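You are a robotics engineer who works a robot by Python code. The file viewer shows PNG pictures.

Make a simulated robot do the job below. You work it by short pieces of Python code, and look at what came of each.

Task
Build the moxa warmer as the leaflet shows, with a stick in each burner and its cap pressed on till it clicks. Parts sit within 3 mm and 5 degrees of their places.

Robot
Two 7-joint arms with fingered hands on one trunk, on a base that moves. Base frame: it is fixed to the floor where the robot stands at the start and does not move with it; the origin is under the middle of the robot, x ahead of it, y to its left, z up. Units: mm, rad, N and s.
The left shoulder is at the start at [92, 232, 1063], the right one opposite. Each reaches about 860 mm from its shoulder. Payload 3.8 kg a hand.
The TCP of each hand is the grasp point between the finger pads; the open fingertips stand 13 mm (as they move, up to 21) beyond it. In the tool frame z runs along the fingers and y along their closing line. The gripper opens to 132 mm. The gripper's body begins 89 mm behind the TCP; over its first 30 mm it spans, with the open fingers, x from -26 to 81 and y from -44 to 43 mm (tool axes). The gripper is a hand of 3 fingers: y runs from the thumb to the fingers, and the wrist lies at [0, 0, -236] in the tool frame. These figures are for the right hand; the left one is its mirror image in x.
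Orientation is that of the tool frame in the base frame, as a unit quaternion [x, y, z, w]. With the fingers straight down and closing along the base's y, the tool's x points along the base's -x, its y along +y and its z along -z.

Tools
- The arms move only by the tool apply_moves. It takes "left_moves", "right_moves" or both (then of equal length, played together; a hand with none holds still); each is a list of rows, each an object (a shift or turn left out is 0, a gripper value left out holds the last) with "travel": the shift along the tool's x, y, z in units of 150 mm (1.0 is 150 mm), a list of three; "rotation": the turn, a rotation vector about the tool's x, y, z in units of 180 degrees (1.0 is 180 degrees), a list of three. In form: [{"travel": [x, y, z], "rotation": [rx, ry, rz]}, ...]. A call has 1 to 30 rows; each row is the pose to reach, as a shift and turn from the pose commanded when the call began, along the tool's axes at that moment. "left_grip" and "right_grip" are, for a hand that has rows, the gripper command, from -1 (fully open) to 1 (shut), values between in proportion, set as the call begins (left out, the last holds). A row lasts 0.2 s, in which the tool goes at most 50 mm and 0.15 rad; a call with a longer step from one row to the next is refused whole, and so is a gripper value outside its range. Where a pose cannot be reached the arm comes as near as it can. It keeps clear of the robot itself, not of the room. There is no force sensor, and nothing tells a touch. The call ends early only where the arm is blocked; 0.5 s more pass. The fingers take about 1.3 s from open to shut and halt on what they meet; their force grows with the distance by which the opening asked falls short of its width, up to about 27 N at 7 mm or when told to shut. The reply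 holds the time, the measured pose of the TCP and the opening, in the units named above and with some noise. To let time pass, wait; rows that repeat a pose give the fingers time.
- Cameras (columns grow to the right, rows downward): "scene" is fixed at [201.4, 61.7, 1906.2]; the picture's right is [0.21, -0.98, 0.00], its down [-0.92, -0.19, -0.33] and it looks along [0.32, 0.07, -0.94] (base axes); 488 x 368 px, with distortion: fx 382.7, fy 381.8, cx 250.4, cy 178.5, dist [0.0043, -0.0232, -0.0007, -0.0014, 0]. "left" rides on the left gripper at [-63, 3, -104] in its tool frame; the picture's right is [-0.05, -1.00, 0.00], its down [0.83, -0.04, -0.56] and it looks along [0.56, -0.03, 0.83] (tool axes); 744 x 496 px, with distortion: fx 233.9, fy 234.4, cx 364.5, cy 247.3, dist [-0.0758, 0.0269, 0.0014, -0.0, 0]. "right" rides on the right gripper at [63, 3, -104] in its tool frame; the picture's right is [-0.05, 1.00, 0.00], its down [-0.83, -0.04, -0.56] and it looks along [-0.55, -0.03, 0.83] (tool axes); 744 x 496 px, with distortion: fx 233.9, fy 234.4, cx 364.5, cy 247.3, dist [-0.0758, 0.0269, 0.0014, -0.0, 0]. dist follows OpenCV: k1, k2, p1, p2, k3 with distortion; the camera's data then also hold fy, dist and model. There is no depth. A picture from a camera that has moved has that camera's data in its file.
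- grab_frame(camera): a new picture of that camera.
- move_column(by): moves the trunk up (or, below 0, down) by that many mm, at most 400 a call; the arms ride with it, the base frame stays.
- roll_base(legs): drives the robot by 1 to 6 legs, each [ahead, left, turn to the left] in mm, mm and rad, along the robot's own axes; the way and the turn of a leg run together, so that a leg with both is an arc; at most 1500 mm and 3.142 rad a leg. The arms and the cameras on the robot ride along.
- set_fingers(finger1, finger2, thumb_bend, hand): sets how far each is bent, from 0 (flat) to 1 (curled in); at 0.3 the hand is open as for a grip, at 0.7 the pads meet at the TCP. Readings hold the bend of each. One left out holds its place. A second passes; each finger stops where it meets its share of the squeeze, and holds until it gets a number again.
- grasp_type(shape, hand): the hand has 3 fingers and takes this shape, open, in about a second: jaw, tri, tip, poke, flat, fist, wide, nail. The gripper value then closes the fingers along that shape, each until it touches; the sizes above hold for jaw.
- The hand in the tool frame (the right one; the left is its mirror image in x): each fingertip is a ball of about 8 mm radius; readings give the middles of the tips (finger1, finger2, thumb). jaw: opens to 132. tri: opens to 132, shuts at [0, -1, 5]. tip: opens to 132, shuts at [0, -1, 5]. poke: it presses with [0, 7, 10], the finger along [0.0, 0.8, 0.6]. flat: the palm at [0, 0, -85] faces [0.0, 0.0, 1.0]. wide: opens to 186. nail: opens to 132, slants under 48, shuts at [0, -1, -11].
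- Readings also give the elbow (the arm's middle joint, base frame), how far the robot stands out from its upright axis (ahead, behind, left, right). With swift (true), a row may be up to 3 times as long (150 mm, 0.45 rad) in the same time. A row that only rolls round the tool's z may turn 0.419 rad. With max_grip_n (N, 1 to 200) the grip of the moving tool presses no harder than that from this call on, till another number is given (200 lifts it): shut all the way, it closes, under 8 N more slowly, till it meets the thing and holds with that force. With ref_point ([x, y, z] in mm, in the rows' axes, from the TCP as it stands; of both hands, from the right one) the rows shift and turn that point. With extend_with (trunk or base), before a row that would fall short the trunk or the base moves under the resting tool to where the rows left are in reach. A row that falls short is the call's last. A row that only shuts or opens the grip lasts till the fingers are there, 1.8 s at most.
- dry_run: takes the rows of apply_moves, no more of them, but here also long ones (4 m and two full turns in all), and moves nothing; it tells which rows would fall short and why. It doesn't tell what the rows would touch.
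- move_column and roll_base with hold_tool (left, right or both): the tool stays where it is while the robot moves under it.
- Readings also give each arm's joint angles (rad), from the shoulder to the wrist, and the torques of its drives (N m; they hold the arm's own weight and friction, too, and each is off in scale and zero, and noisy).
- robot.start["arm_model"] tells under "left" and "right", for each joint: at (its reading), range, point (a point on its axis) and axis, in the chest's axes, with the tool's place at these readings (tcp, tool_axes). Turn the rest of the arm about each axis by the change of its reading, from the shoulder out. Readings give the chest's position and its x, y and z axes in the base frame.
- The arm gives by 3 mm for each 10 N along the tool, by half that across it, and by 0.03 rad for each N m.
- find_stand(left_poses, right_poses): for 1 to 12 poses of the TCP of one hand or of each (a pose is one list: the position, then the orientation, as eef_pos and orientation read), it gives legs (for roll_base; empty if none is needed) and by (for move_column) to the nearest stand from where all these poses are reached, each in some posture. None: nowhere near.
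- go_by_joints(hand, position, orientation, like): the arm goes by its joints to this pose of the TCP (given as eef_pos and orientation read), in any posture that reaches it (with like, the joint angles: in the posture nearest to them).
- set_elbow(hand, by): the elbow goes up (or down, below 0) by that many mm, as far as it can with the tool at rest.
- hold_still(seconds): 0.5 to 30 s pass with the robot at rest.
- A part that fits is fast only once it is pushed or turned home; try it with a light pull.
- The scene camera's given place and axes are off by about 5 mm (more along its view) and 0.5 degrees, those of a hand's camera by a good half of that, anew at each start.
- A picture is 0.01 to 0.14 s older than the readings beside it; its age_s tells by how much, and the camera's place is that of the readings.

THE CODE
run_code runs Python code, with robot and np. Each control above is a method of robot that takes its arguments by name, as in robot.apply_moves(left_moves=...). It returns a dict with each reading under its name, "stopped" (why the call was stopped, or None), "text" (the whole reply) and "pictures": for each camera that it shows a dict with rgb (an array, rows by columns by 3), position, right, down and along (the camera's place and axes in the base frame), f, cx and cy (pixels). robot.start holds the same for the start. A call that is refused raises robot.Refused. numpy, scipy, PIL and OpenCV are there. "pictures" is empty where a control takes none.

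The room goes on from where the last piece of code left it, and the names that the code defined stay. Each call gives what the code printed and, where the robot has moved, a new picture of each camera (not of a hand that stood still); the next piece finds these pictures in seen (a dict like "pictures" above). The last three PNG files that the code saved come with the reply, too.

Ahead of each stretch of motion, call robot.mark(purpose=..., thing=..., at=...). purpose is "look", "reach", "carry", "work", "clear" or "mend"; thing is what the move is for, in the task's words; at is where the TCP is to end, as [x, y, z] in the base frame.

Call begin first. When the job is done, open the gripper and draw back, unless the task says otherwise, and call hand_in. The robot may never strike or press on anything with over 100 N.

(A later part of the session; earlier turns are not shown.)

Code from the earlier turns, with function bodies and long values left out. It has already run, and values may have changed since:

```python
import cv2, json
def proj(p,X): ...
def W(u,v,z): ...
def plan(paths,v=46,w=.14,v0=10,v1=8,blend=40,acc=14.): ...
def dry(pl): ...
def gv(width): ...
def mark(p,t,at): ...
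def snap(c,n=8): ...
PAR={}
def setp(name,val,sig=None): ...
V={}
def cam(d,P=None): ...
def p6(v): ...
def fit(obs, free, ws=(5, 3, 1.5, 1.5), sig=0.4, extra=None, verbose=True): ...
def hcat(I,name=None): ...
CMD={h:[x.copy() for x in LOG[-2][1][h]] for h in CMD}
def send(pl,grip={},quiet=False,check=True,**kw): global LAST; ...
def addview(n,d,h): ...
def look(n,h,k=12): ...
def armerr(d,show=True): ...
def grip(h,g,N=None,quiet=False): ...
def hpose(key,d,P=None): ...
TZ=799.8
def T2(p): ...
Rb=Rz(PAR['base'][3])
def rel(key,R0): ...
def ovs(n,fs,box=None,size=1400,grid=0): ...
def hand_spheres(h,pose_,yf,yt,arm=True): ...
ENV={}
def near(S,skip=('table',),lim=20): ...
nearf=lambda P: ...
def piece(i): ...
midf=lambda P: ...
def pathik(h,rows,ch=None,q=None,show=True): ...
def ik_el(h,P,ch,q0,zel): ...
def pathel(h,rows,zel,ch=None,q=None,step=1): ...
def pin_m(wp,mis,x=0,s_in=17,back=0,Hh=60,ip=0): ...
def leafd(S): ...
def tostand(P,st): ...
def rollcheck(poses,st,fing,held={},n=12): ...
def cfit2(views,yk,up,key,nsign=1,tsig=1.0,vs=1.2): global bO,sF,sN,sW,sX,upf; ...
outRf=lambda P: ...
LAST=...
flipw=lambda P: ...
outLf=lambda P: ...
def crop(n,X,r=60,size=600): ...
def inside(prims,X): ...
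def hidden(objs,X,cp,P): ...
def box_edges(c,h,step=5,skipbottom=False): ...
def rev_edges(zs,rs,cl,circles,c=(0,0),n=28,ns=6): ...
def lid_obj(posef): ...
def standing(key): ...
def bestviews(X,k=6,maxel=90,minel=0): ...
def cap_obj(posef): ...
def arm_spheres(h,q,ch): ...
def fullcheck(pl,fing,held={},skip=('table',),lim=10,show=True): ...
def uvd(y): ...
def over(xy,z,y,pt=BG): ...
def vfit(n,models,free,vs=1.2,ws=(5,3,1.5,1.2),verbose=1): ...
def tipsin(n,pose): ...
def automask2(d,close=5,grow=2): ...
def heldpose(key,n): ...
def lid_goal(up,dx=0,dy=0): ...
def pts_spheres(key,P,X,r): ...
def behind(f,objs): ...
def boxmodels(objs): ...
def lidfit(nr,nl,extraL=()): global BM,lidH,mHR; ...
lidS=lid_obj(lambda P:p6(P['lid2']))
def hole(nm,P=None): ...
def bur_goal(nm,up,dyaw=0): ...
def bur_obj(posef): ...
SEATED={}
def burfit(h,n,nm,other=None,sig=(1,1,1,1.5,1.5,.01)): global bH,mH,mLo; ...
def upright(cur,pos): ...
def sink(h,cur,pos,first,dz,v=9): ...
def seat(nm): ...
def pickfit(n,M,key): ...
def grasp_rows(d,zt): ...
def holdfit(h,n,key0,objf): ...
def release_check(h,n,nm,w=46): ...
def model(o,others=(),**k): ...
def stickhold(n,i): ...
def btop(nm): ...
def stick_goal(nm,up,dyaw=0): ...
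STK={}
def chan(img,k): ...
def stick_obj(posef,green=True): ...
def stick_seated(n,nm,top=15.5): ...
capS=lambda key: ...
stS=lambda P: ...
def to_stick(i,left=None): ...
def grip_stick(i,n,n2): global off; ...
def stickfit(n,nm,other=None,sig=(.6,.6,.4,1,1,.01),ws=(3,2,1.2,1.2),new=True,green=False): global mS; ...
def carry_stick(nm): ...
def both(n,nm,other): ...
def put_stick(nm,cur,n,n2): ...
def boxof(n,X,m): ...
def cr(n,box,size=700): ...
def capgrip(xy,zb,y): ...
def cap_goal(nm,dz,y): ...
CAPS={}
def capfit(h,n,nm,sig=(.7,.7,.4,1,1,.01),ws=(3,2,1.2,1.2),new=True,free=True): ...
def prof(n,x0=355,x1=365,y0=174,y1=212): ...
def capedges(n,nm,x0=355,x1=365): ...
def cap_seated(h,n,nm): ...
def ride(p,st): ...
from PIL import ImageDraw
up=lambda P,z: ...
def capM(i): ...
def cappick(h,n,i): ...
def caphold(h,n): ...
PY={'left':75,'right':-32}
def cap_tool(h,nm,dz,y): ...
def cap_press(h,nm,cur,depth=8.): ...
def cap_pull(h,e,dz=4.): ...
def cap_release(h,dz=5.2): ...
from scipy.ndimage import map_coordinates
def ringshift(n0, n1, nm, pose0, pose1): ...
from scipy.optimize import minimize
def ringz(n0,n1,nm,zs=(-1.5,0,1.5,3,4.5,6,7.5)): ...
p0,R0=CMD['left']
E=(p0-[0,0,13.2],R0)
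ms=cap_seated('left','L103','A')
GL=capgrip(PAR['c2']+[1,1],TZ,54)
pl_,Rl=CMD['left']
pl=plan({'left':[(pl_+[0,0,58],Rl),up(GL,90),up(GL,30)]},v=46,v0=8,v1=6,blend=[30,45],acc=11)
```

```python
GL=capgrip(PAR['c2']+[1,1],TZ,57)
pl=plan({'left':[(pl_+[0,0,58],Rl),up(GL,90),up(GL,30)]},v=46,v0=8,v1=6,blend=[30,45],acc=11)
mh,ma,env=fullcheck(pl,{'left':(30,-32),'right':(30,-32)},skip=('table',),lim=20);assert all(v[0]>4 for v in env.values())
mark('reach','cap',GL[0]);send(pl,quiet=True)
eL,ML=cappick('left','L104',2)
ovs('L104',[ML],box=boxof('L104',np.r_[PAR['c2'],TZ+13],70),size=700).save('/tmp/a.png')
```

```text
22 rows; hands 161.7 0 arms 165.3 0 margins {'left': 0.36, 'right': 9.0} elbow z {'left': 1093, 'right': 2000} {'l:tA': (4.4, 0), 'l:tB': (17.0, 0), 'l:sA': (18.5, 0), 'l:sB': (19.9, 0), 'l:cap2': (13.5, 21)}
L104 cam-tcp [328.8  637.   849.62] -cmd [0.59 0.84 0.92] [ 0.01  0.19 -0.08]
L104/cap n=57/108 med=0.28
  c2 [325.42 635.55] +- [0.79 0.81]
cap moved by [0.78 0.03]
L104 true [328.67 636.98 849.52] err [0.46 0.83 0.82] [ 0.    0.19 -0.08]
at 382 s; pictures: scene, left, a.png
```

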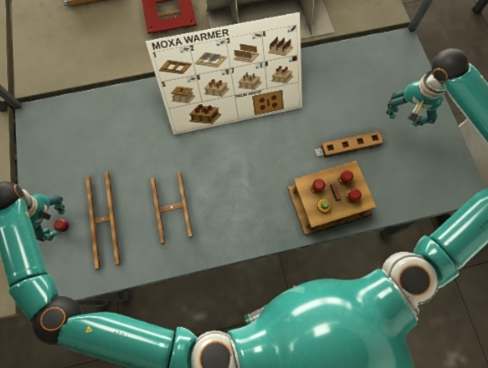

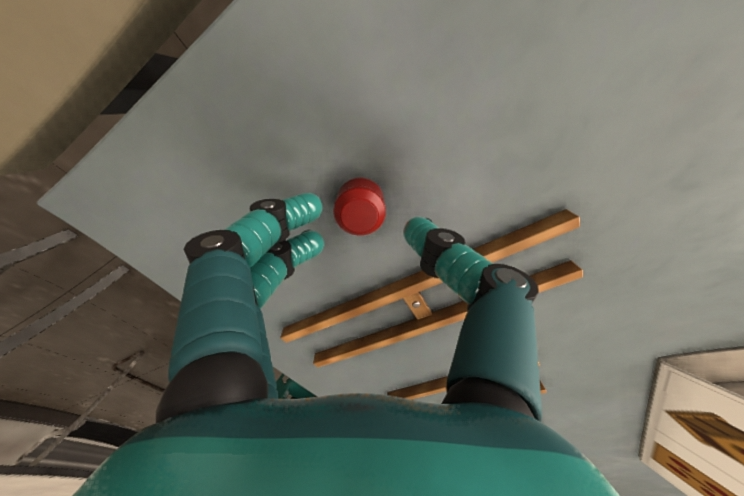

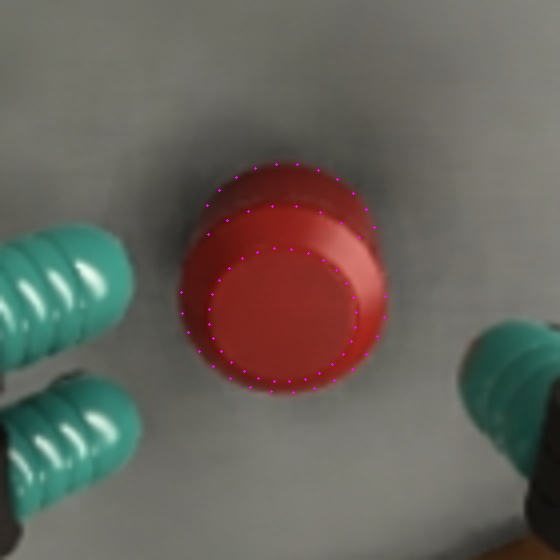

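```python
GL=capgrip(PAR['c2'],TZ,57);GL=(GL[0]-eL+[0,0,.5],GL[1])
mark('reach','cap',GL[0]);send(plan({'left':[GL]},v=16,v0=8,v1=4),quiet=True)
grip('left',1,N=20,quiet=True);T=np.array(LAST['left_fingertips']);print(T.ravel());assert 36<T[:2,1].mean()-T[2,1]<46
mL=caphold('left','L105');ENV.pop('cap2',None);PY['left']=57
H=cap_tool('left','B',21.3,57);pl_,Rl=CMD['left']
pl=plan({'left':[(pl_+[0,0,85],Rl),(np.r_[W(455,-130,0)[:2],H[0][2]+36],H[1]),up(H,30),H]},v=46,v0=8,v1=4,blend=[50,60,20],acc=11)
mh,ma,env=fullcheck(pl,{'left':(22,-21),'right':(30,-32)},{'left':capS('hL')},skip=('table',),lim=15);assert all(v[0]>4 or k=='lheld:tB' for k,v in env.items())
mark('carry','cap',H[0]);send(pl,quiet=True)
h0=PAR['hL'].copy();cur,ms=capfit('left','L106','B')
hcat([ovs('L106',ms,size=900),ovs('L106',ms,box=boxof('L106',btop('B')+[0,0,22],55),size=900)]).save('/tmp/a.png')
```

```text
[-12.   20.3   4.9  11.4  20.6   4.7  -0.3 -22.4   4.1]
L105 cam-tcp [326.86 634.45 819.44] -cmd [-0.67  0.09  1.06] [-0.02  0.16 -0.08]
L105/held n=45/108 med=0.18
  hL [-0.48  0.98 19.49  0.18  0.1  -0.  ] +- [0.28 0.27 0.44 0.56 0.7  0.01]
[-17.49  14.17  14.57 -21.08  -8.96  14.85  23.14  -3.41  15.38]
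22 rows; hands 187.7 20 arms 149.9 20 margins {'left': 0.36, 'right': 9.0} elbow z {'left': 1076, 'right': 2000} {'lheld:tB': (-1.6, 21), 'l:tB': (14.7, 21)}
L106 cam-tcp [514.64 -87.18 934.61] -cmd [-0.13  0.48 -0.07] [0.11 0.03 0.05]
L106/m0 n=44/108 med=0.38; L106/m1 n=46/288 med=0.25; L106/m2 n=23/136 med=0.76; L106/m3 n=20/136 med=0.41; L106/m4 n=7/136 med=0.27; L106/m5 n=18/136 med=0.30; L106/m6 n=0/68 med=0.00; L106/m7 n=36/108 med=0.29; L106/m8 n=27/108 med=0.57; L106/m9 n=63/108 med=0.50
  hL [-0.73  1.03 19.29  0.3  -0.61 -0.  ] +- [0.26 0.25 0.35 0.54 0.63 0.01]
cap-burner [ 0.55  1.93 22.98] tilt [-0.66  0.07]
L106 true [514.37 -86.01 936.16] err [-0.4   1.65  1.48] [ 0.13  0.1  -0.16]
tips over cap bottom [14.55 14.82 16.62]
at 389 s; pictures: scene, left, a.png
```

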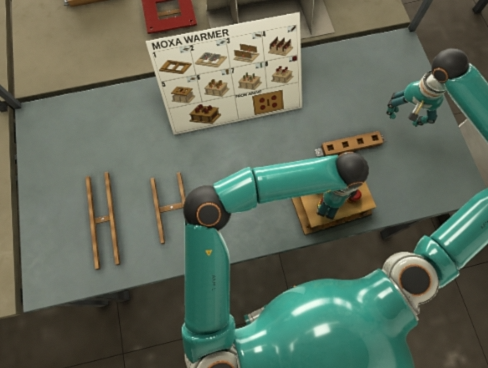

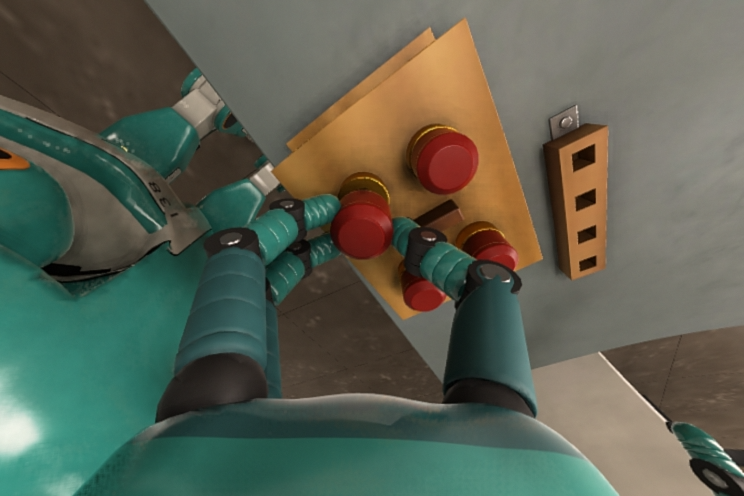

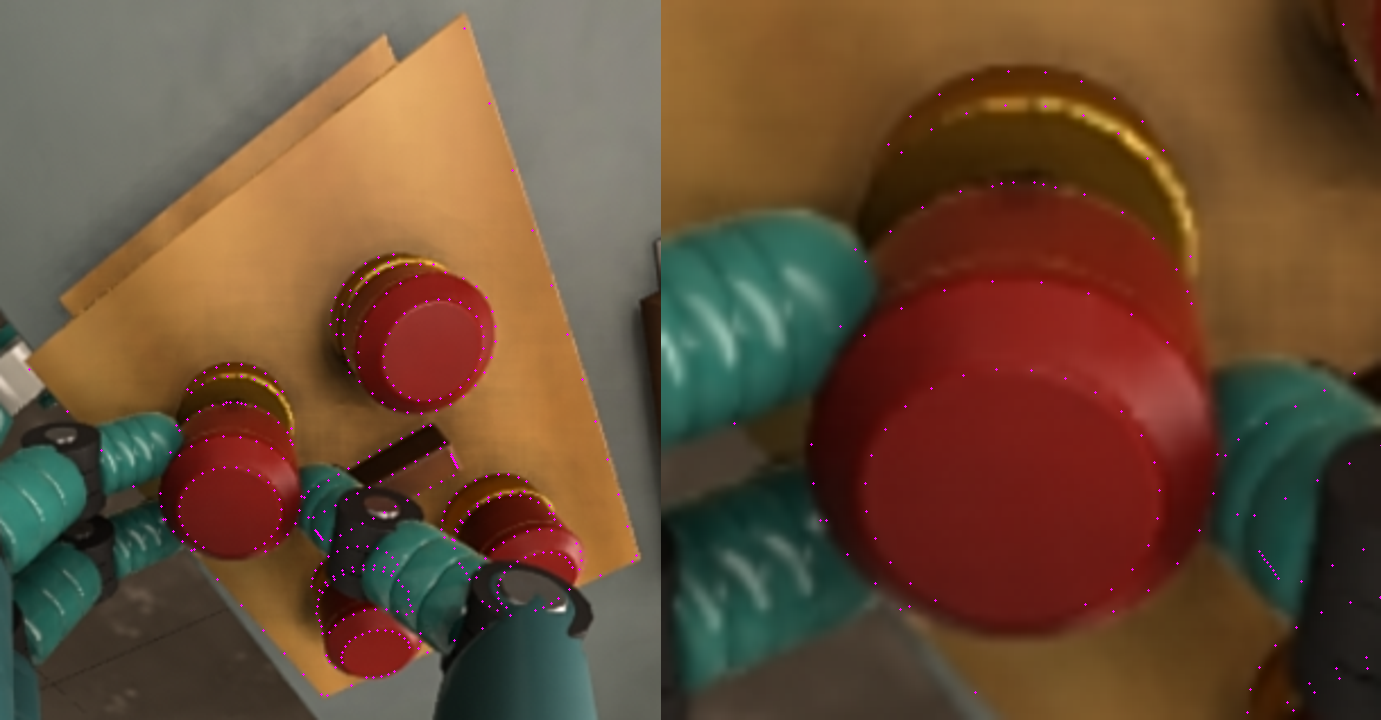

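```python
def seated_models(n,held=None,skipstick=()):
    allo=([cap_obj(heldpose(held,n))] if held else [])+[lidS]+list(SEATED.values())+[o for k,o in STK.items() if k not in CAPS]+list(CAPS.values())
    return [model(o,[x for x in allo if x is not o],name='m%d'%i) for i,o in enumerate(allo)]
for nm in'ACD':setp('p'+nm,np.r_[btop(nm),0,0,0],[.8,.8,1.5,1.,1.,.01])
vs=['L103','L106','R129','L93']
for n in vs:setp('v_'+n,np.zeros(6),[1.]*3+[.12]*3)
obs=[(n,m) for n in['L103'] for m in seated_models(n)]+[('L106',m) for m in seated_models('L106','hL')[1:]]
fit(obs,['pA','pC','pD','v_L103','v_L106'],ws=(3,2,1.2,1.2),verbose=0)
for nm in'ACD':print(nm,(PAR['p'+nm][:3]-btop(nm))@Rb,PAR['p'+nm][3:])
armerr(V['L103']);armerr(V['L106'])
p,R=hpose('hL',V['L106']);print('cap-burner',(p-btop('B'))@Rb,np.degrees(R[:,2]@Rb)[:2])
ms=seated_models('L106','hL');hcat([ovs('L106',ms,size=900),ovs('L106',ms,box=boxof('L106',btop('B')+[0,0,22],55),size=900)]).save('/tmp/a.png')
```

```text
A [-0.19  0.15  0.25] [ 0.01 -0.19  0.  ]
C [0.02 0.59 0.12] [-0.39 -0.12 -0.  ]
D [ 0.27  0.25 -0.1 ] [-0.6  0.5 -0. ]
L103 true [564.93 -61.69 909.22] err [0.02 0.49 0.2 ] [0.02 0.3  0.29]
L106 true [514.06 -87.07 934.8 ] err [-0.72  0.59  0.12] [0.09 0.09 0.03]
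cap-burner [-0.25  1.14 21.63] [-0.64  0.11]
at 389 s; pictures: a.png
```

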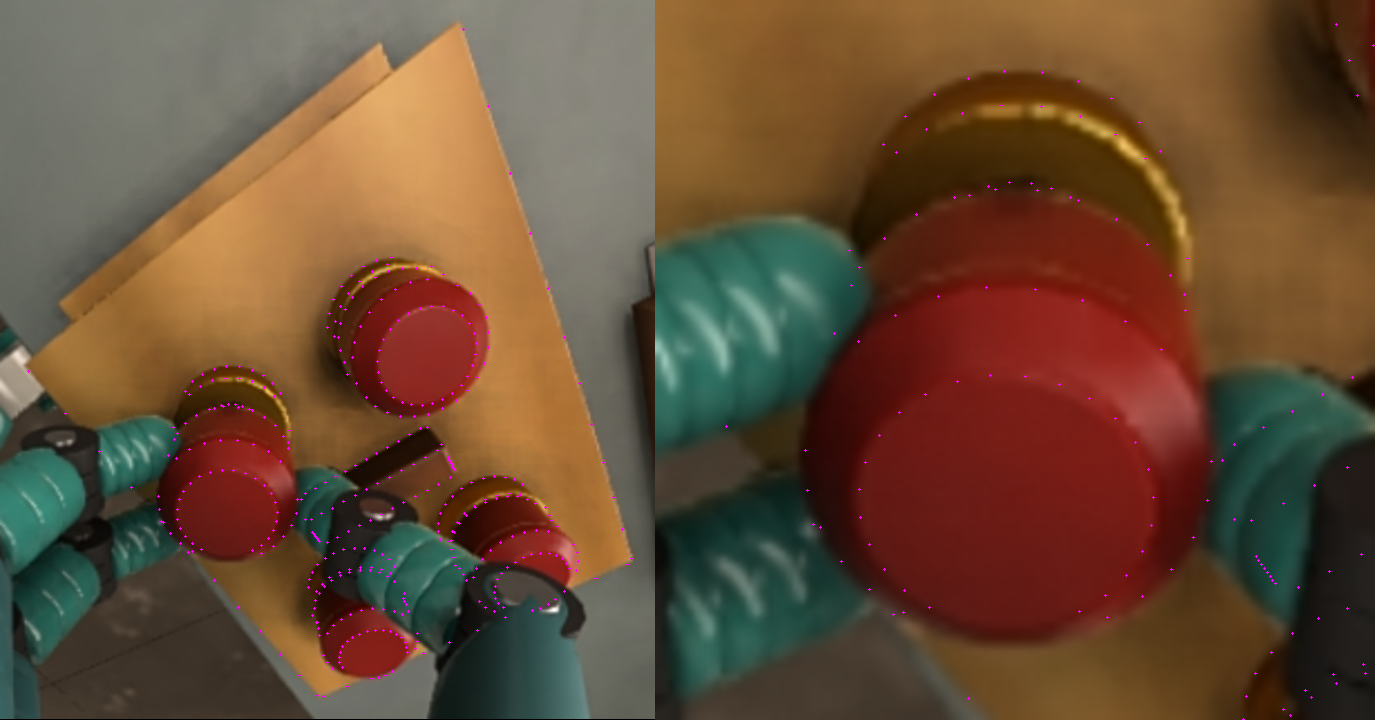

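```python
PAR['hL']=PAR['hL']*.65+h0*.35;cur=hpose('hL',V['L106']);print((cur[0]-btop('B'))@Rb)
C0=cap_press('left','B',cur,depth=8.5)
cur,ms=capfit('left','L107','B',sig=(.5,.5,1.5,1,1,.01));capedges('L107','B',359,369)
hcat([ovs('L107',ms,size=800),ovs('L107',ms,box=boxof('L107',btop('B')+[0,0,12],55),size=900)]).save('/tmp/a.png')
```

```text
[-0.28  1.06 21.56]
shift [ 0.88 -0.73 -4.56]
L107 cam-tcp [514.24 -87.47 910.53] -cmd [-1.42  0.91  5.92] [-0.   -0.13 -0.08]
L107/m0 n=44/108 med=0.32; L107/m1 n=51/288 med=0.39; L107/m2 n=18/136 med=0.74; L107/m3 n=17/136 med=0.54; L107/m4 n=11/136 med=0.46; L107/m5 n=21/136 med=0.52; L107/m6 n=0/68 med=0.00; L107/m7 n=51/108 med=0.23; L107/m8 n=29/108 med=0.32; L107/m9 n=63/108 med=0.23
  hL [-0.94  0.84 17.35  0.23 -0.73 -0.  ] +- [0.3  0.26 0.56 0.55 0.64 0.01]
cap-burner [ 0.24 -0.27 -0.09] tilt [-0.41  0.45]
L107 true [514.99 -88.15 911.14] err [-0.67  0.24  6.53] [-0.09 -0.11 -0.02]
tips over cap bottom [12.16 13.4  14.63]
L107 burner foot 181.45 rim 188.85 cap shoulder 205.60 | shoulder-rim 16.75 | if burner stayed: foot 181.70 rim 188.70
at 391 s; pictures: scene, left, a.png
```

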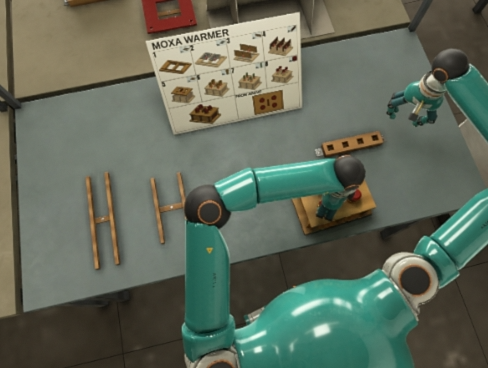

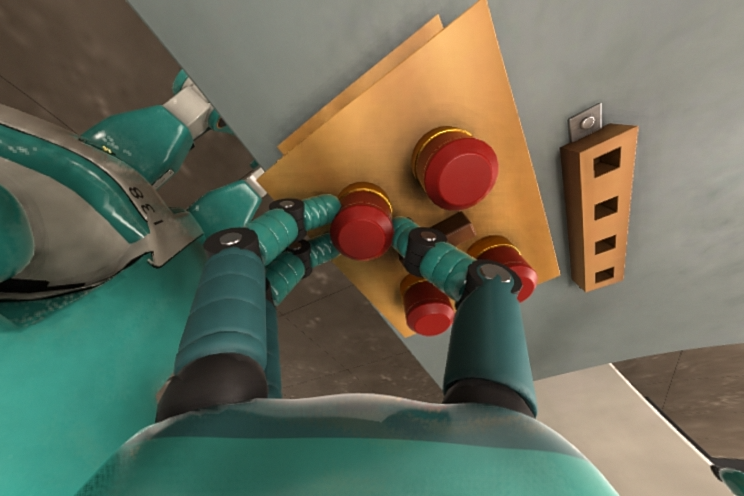

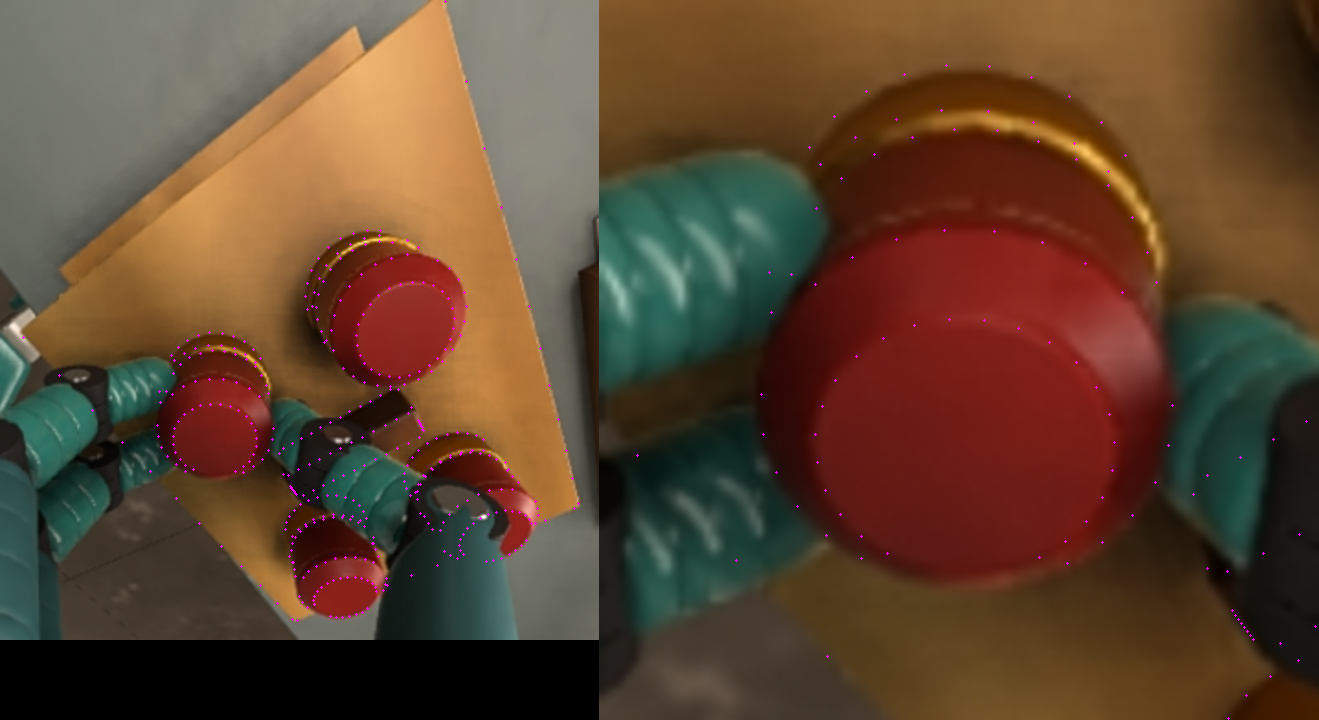

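```python
p0,R0=CMD['left'];E=(p0+[-.4,-.2,14.6],R0);mark('work','cap',E[0]);send({'left':[(p0+[0,0,6.5],R0),E]},quiet=True)
cur,ms=capfit('left','L108','B',sig=(.5,.5,1.,1,1,.01));capedges('L107','B',359,369);capedges('L108','B',359,369)
hcat([ovs('L107',ms[1:],box=(312,172,412,272),size=700),ovs('L108',ms,box=(312,172,412,272),size=700)]).save('/tmp/a.png')
```

```text
L108 cam-tcp [516.36 -88.34 918.92] -cmd [ 1.1   0.25 -0.29] [-0.09 -0.19  0.03]
L108/m0 n=43/108 med=0.32; L108/m1 n=58/288 med=0.44; L108/m2 n=5/136 med=0.87; L108/m3 n=19/136 med=0.56; L108/m4 n=8/136 med=0.29; L108/m5 n=20/136 med=0.51; L108/m6 n=0/68 med=0.00; L108/m7 n=47/108 med=0.22; L108/m8 n=29/108 med=0.19; L108/m9 n=63/108 med=0.25
  hL [-1.26  0.92 17.56 -0.03 -1.37 -0.  ] +- [0.28 0.25 0.51 0.53 0.61 0.01]
cap-burner [0.55 0.24 7.88] tilt [-0.85  1.03]
L108 true [515.03 -87.87 919.33] err [-0.22  0.72  0.12] [-0.11 -0.14  0.02]
tips over cap bottom [11.95 12.2  14.58]
L107 burner foot 181.45 rim 188.85 cap shoulder 205.60 | shoulder-rim 16.75 | if burner stayed: foot 181.70 rim 188.70
L108 burner foot 181.45 rim 188.40 cap shoulder 204.55 | shoulder-rim 16.15 | if burner stayed: foot 177.93 rim 184.30
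at 391 s; pictures: scene, left, a.png
```

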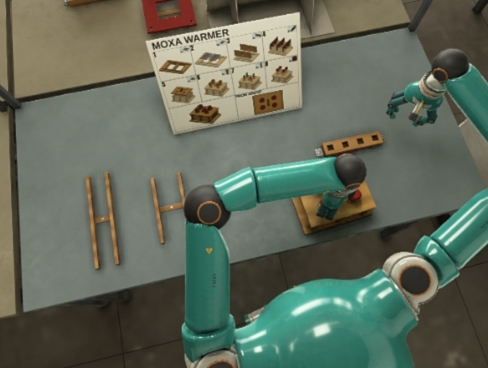

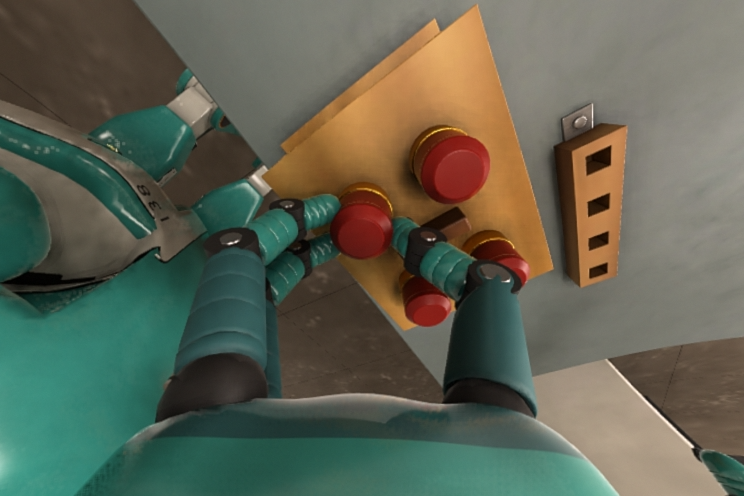

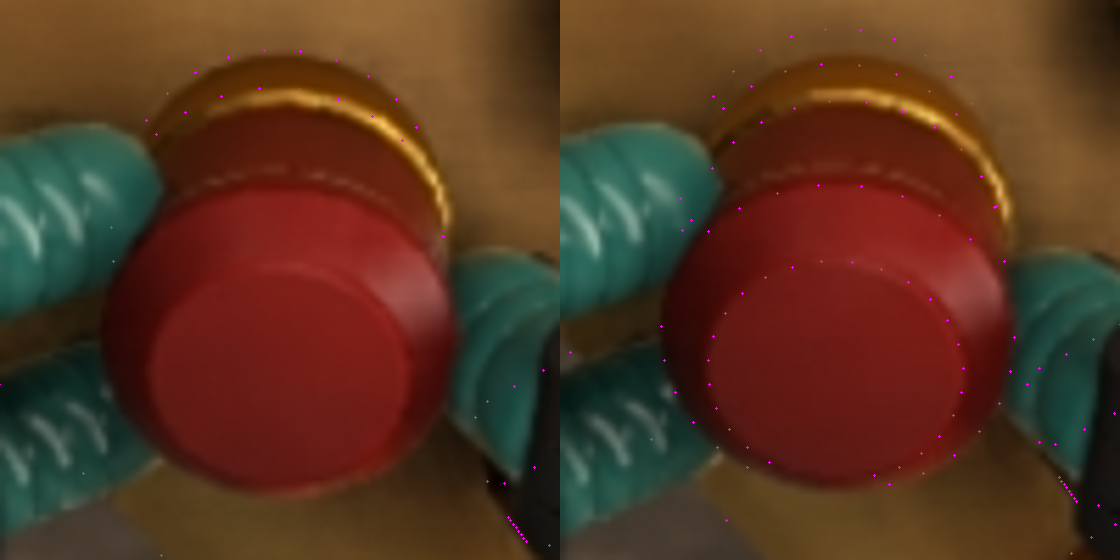

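```python
p0,R0=CMD['left'];E=(p0+Rb@[-.3,-.1,0]-[0,0,9.2],R0);mark('work','cap',E[0]);send({'left':[(p0-[0,0,5.5],R0),E]},quiet=True)
LW=(W(500,-130,TZ+200),uvd(62))
mark('clear','cap',LW[0]);grip('left',gv(43),quiet=True);print(LAST['left_fingertips'])
pl_,Rl=CMD['left'];pl=plan({'left':[(pl_+[0,0,65],Rl),LW]},v=36,v0=8,v1=6,blend=[28],acc=11)
mh,ma,env=fullcheck(pl,{'left':(29,-31),'right':(30,-32)},skip=('table',),lim=15);assert all(v[0]>3 for v in env.values())
for P in pl['left']:
    if P[0][2]-pl_[2]<28:assert np.linalg.norm((P[0]-pl_)[:2])<.5
send(pl,quiet=True)
look('L109','left',14);automask2(V['L109']);setp('v_L109',np.zeros(6),[1.]*3+[.12]*3)
setp('pB',np.r_[btop('B'),0,0,0],[1,1,1.5,1.5,1.5,.01]);CAPS['B']=cap_obj(rel('pB',np.eye(3)))
for nm in'ACD':setp('p'+nm,np.r_[btop(nm),0,0,0],[1,1,1.5,1.5,1.5,.01])
d=snap('scene',14);addview('S5',d,'scene')
ms=seated_models('L109')
fit([('L109',m) for m in ms],['pA','pB','pC','pD','v_L109'],ws=(3,2,1.2,1.2),verbose=0)
for nm in'ABCD':print(nm,'cap on burner',(PAR['p'+nm][:3]-btop(nm))@Rb,PAR['p'+nm][3:])
armerr(V['L109'])
bx=boxof('L109',W(460,-337,TZ+60),95)
hcat([cr('L109',bx,800),ovs('L109',ms,box=bx,size=1000)]).save('/tmp/a.png')
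cr('S5',(270,135,400,255),900).save('/tmp/b.png')
```

```text
[[-12.6, 29.9, 5.0], [12.2, 29.1, 4.7], [-0.6, -29.8, 3.7]]
9 rows; hands 185.1 0 arms 149.1 1 margins {'left': 0.34, 'right': 9.0} elbow z {'left': 1157, 'right': 2000} {'l:tA': (10.5, 0), 'l:tB': (13.8, 0)}
L109 cam-tcp [ 508.43   94.73 1000.88] -cmd [0.34 1.24 1.08] [-0.15 -0.18 -0.25]
A cap on burner [ 0.11 -0.09  0.03] [-0.16  0.05 -0.  ]
B cap on burner [-0.01 -0.21 -0.05] [-0.31  0.35  0.  ]
C cap on burner [ 0.01  0.1  -0.39] [-0.04  0.54 -0.  ]
D cap on burner [ 0.2  -0.01 -0.46] [0.03 0.61 0.  ]
L109 true [ 508.08   94.93 1001.1 ] err [-0.02  1.45  1.3 ] [-0.13 -0.13 -0.25]
at 396 s; pictures: scene, left, a.png, b.png
```

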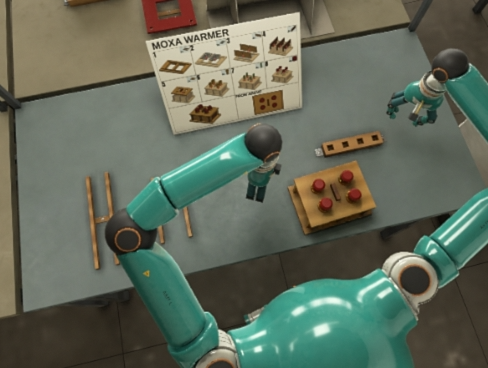

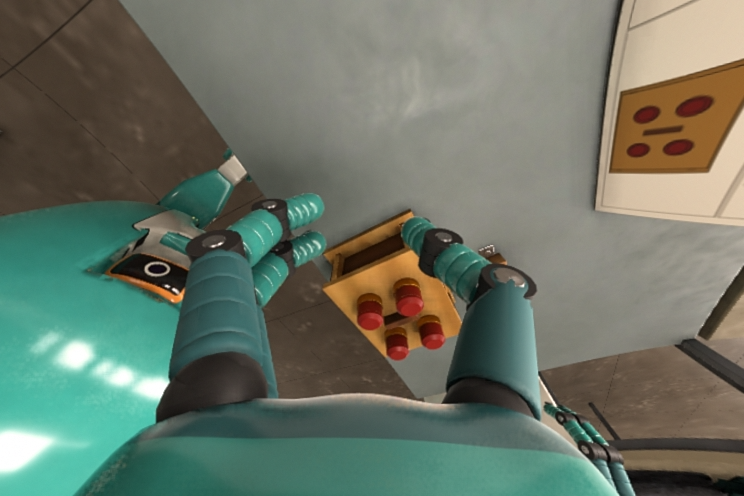

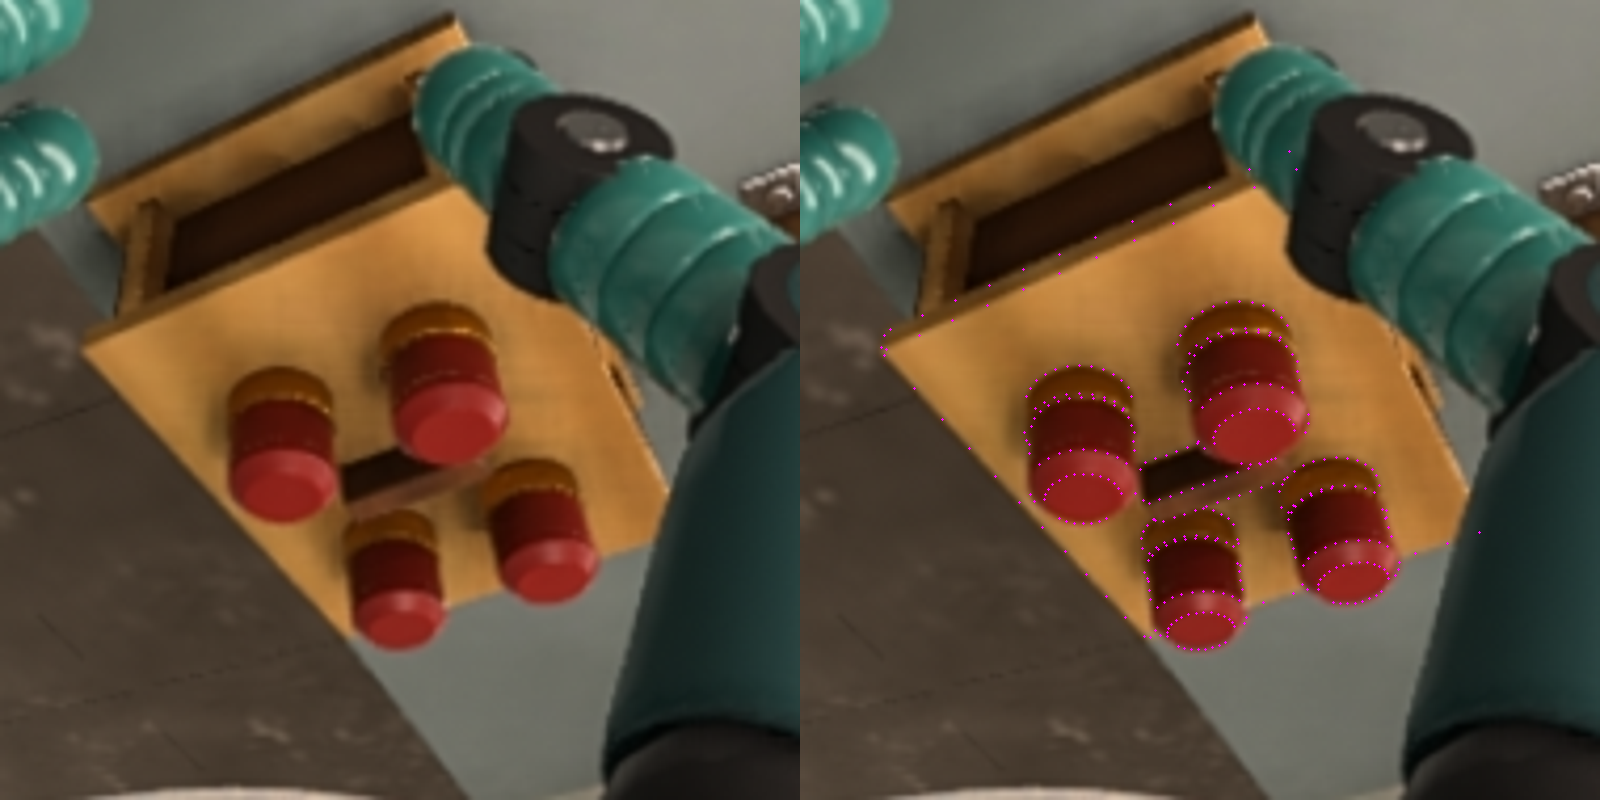

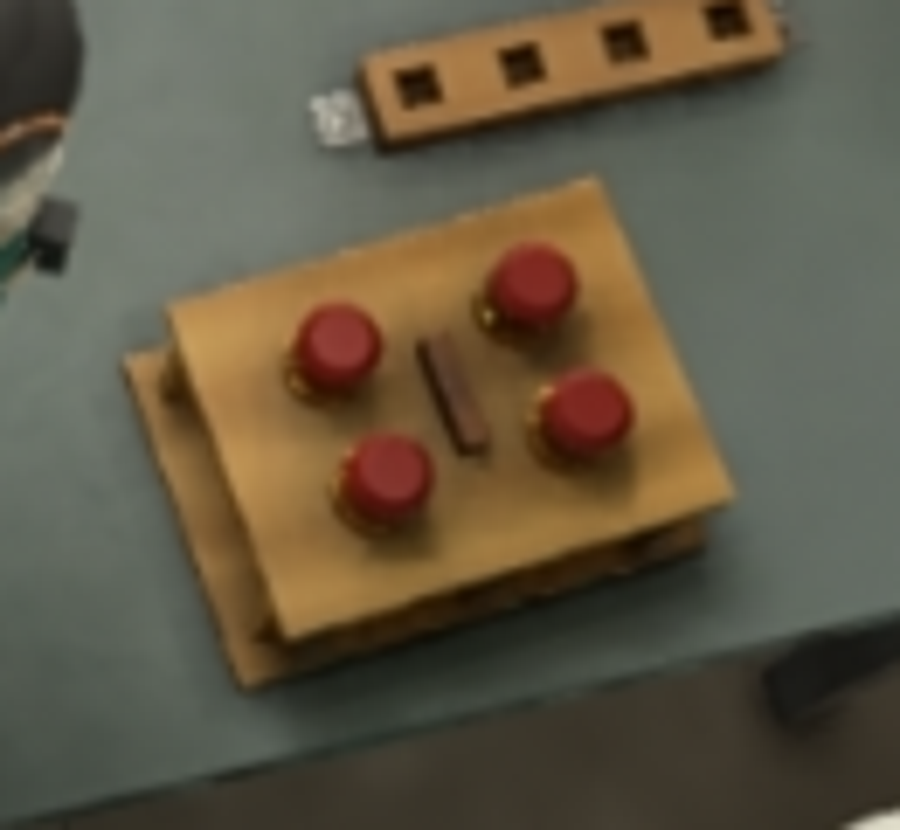

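```python
names=[k for k,v in globals().items() if isinstance(v,dict) and 'pose' in v and 'prims' in v];print(names)
print(PAR['base'],PAR['based'],PAR['lid2'],PAR['lidd'])
```

```text
['lidT', 'lidH', 'lidS', 'bH', 'rackO', 'sH']
[ 558.81 -110.93  811.96   29.04] [150.19 210.45  55.07   8.86 191.39  39.12  90.97  63.22] [ 559.03 -110.34  881.75  -60.91] [190.13 144.18  41.98  28.04  28.45]
at 396 s; pictures: none, as the robot has not moved
```

```python
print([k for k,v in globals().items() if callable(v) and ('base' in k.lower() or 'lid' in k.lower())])
def rectm(key,dims,dz=0):
    def f(P,d):
        p,R=p6(P[key]);a,b=dims;t=np.linspace(-.92,.92,40);out=[]
        for s in(1,-1):
            out.append(np.c_[t*a/2,np.full(40,s*b/2),np.full(40,dz)]@R.T+p);out.append(np.c_[np.full(40,s*a/2),t*b/2,np.full(40,dz)]@R.T+p)
        return np.concatenate(out)
    return f
ims=[]
for n in['L106','L109']:
    c=cam(V[n],PAR);bx=boxof(n,W(460,-337,TZ+50),170 if n=='L106' else 95);s=800/(bx[2]-bx[0]);im=cr(n,bx,800);dr=ImageDraw.Draw(im)
    for X,col in[(rectm('base',PAR['based'][:2])(PAR,None),'cyan'),(rectm('lid2',PAR['lidd'][:2])(PAR,None),'magenta')]:
        for u in proj(c,X):x,y=(u[0]+.5-bx[0])*s,(u[1]+.5-bx[1])*s;dr.ellipse([x-1,y-1,x+1,y+1],fill=col)
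    ims.append(im)
hcat(ims).save('/tmp/a.png')
print(LAST['left_grip_width'],LAST['right_grip_width'],T2(LAST['left_eef_pos']),T2(LAST['right_eef_pos']))
```

```text
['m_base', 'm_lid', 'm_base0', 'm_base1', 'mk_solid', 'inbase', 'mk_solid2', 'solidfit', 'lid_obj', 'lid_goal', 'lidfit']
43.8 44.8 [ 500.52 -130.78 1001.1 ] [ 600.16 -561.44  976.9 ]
at 396 s; pictures: a.png
```

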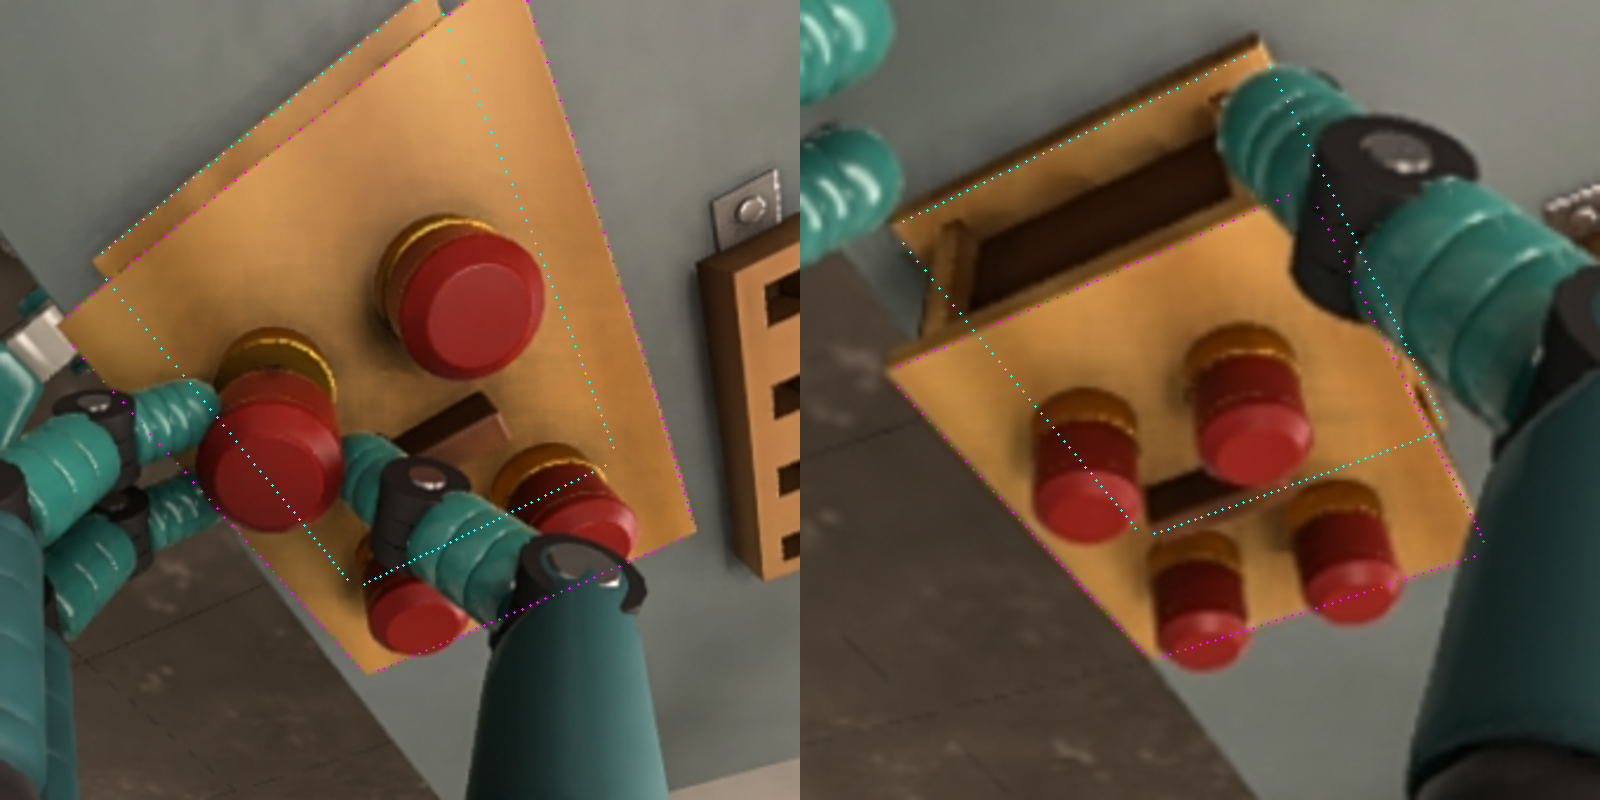

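Request:
hand_in()

```text
Handed in.
```

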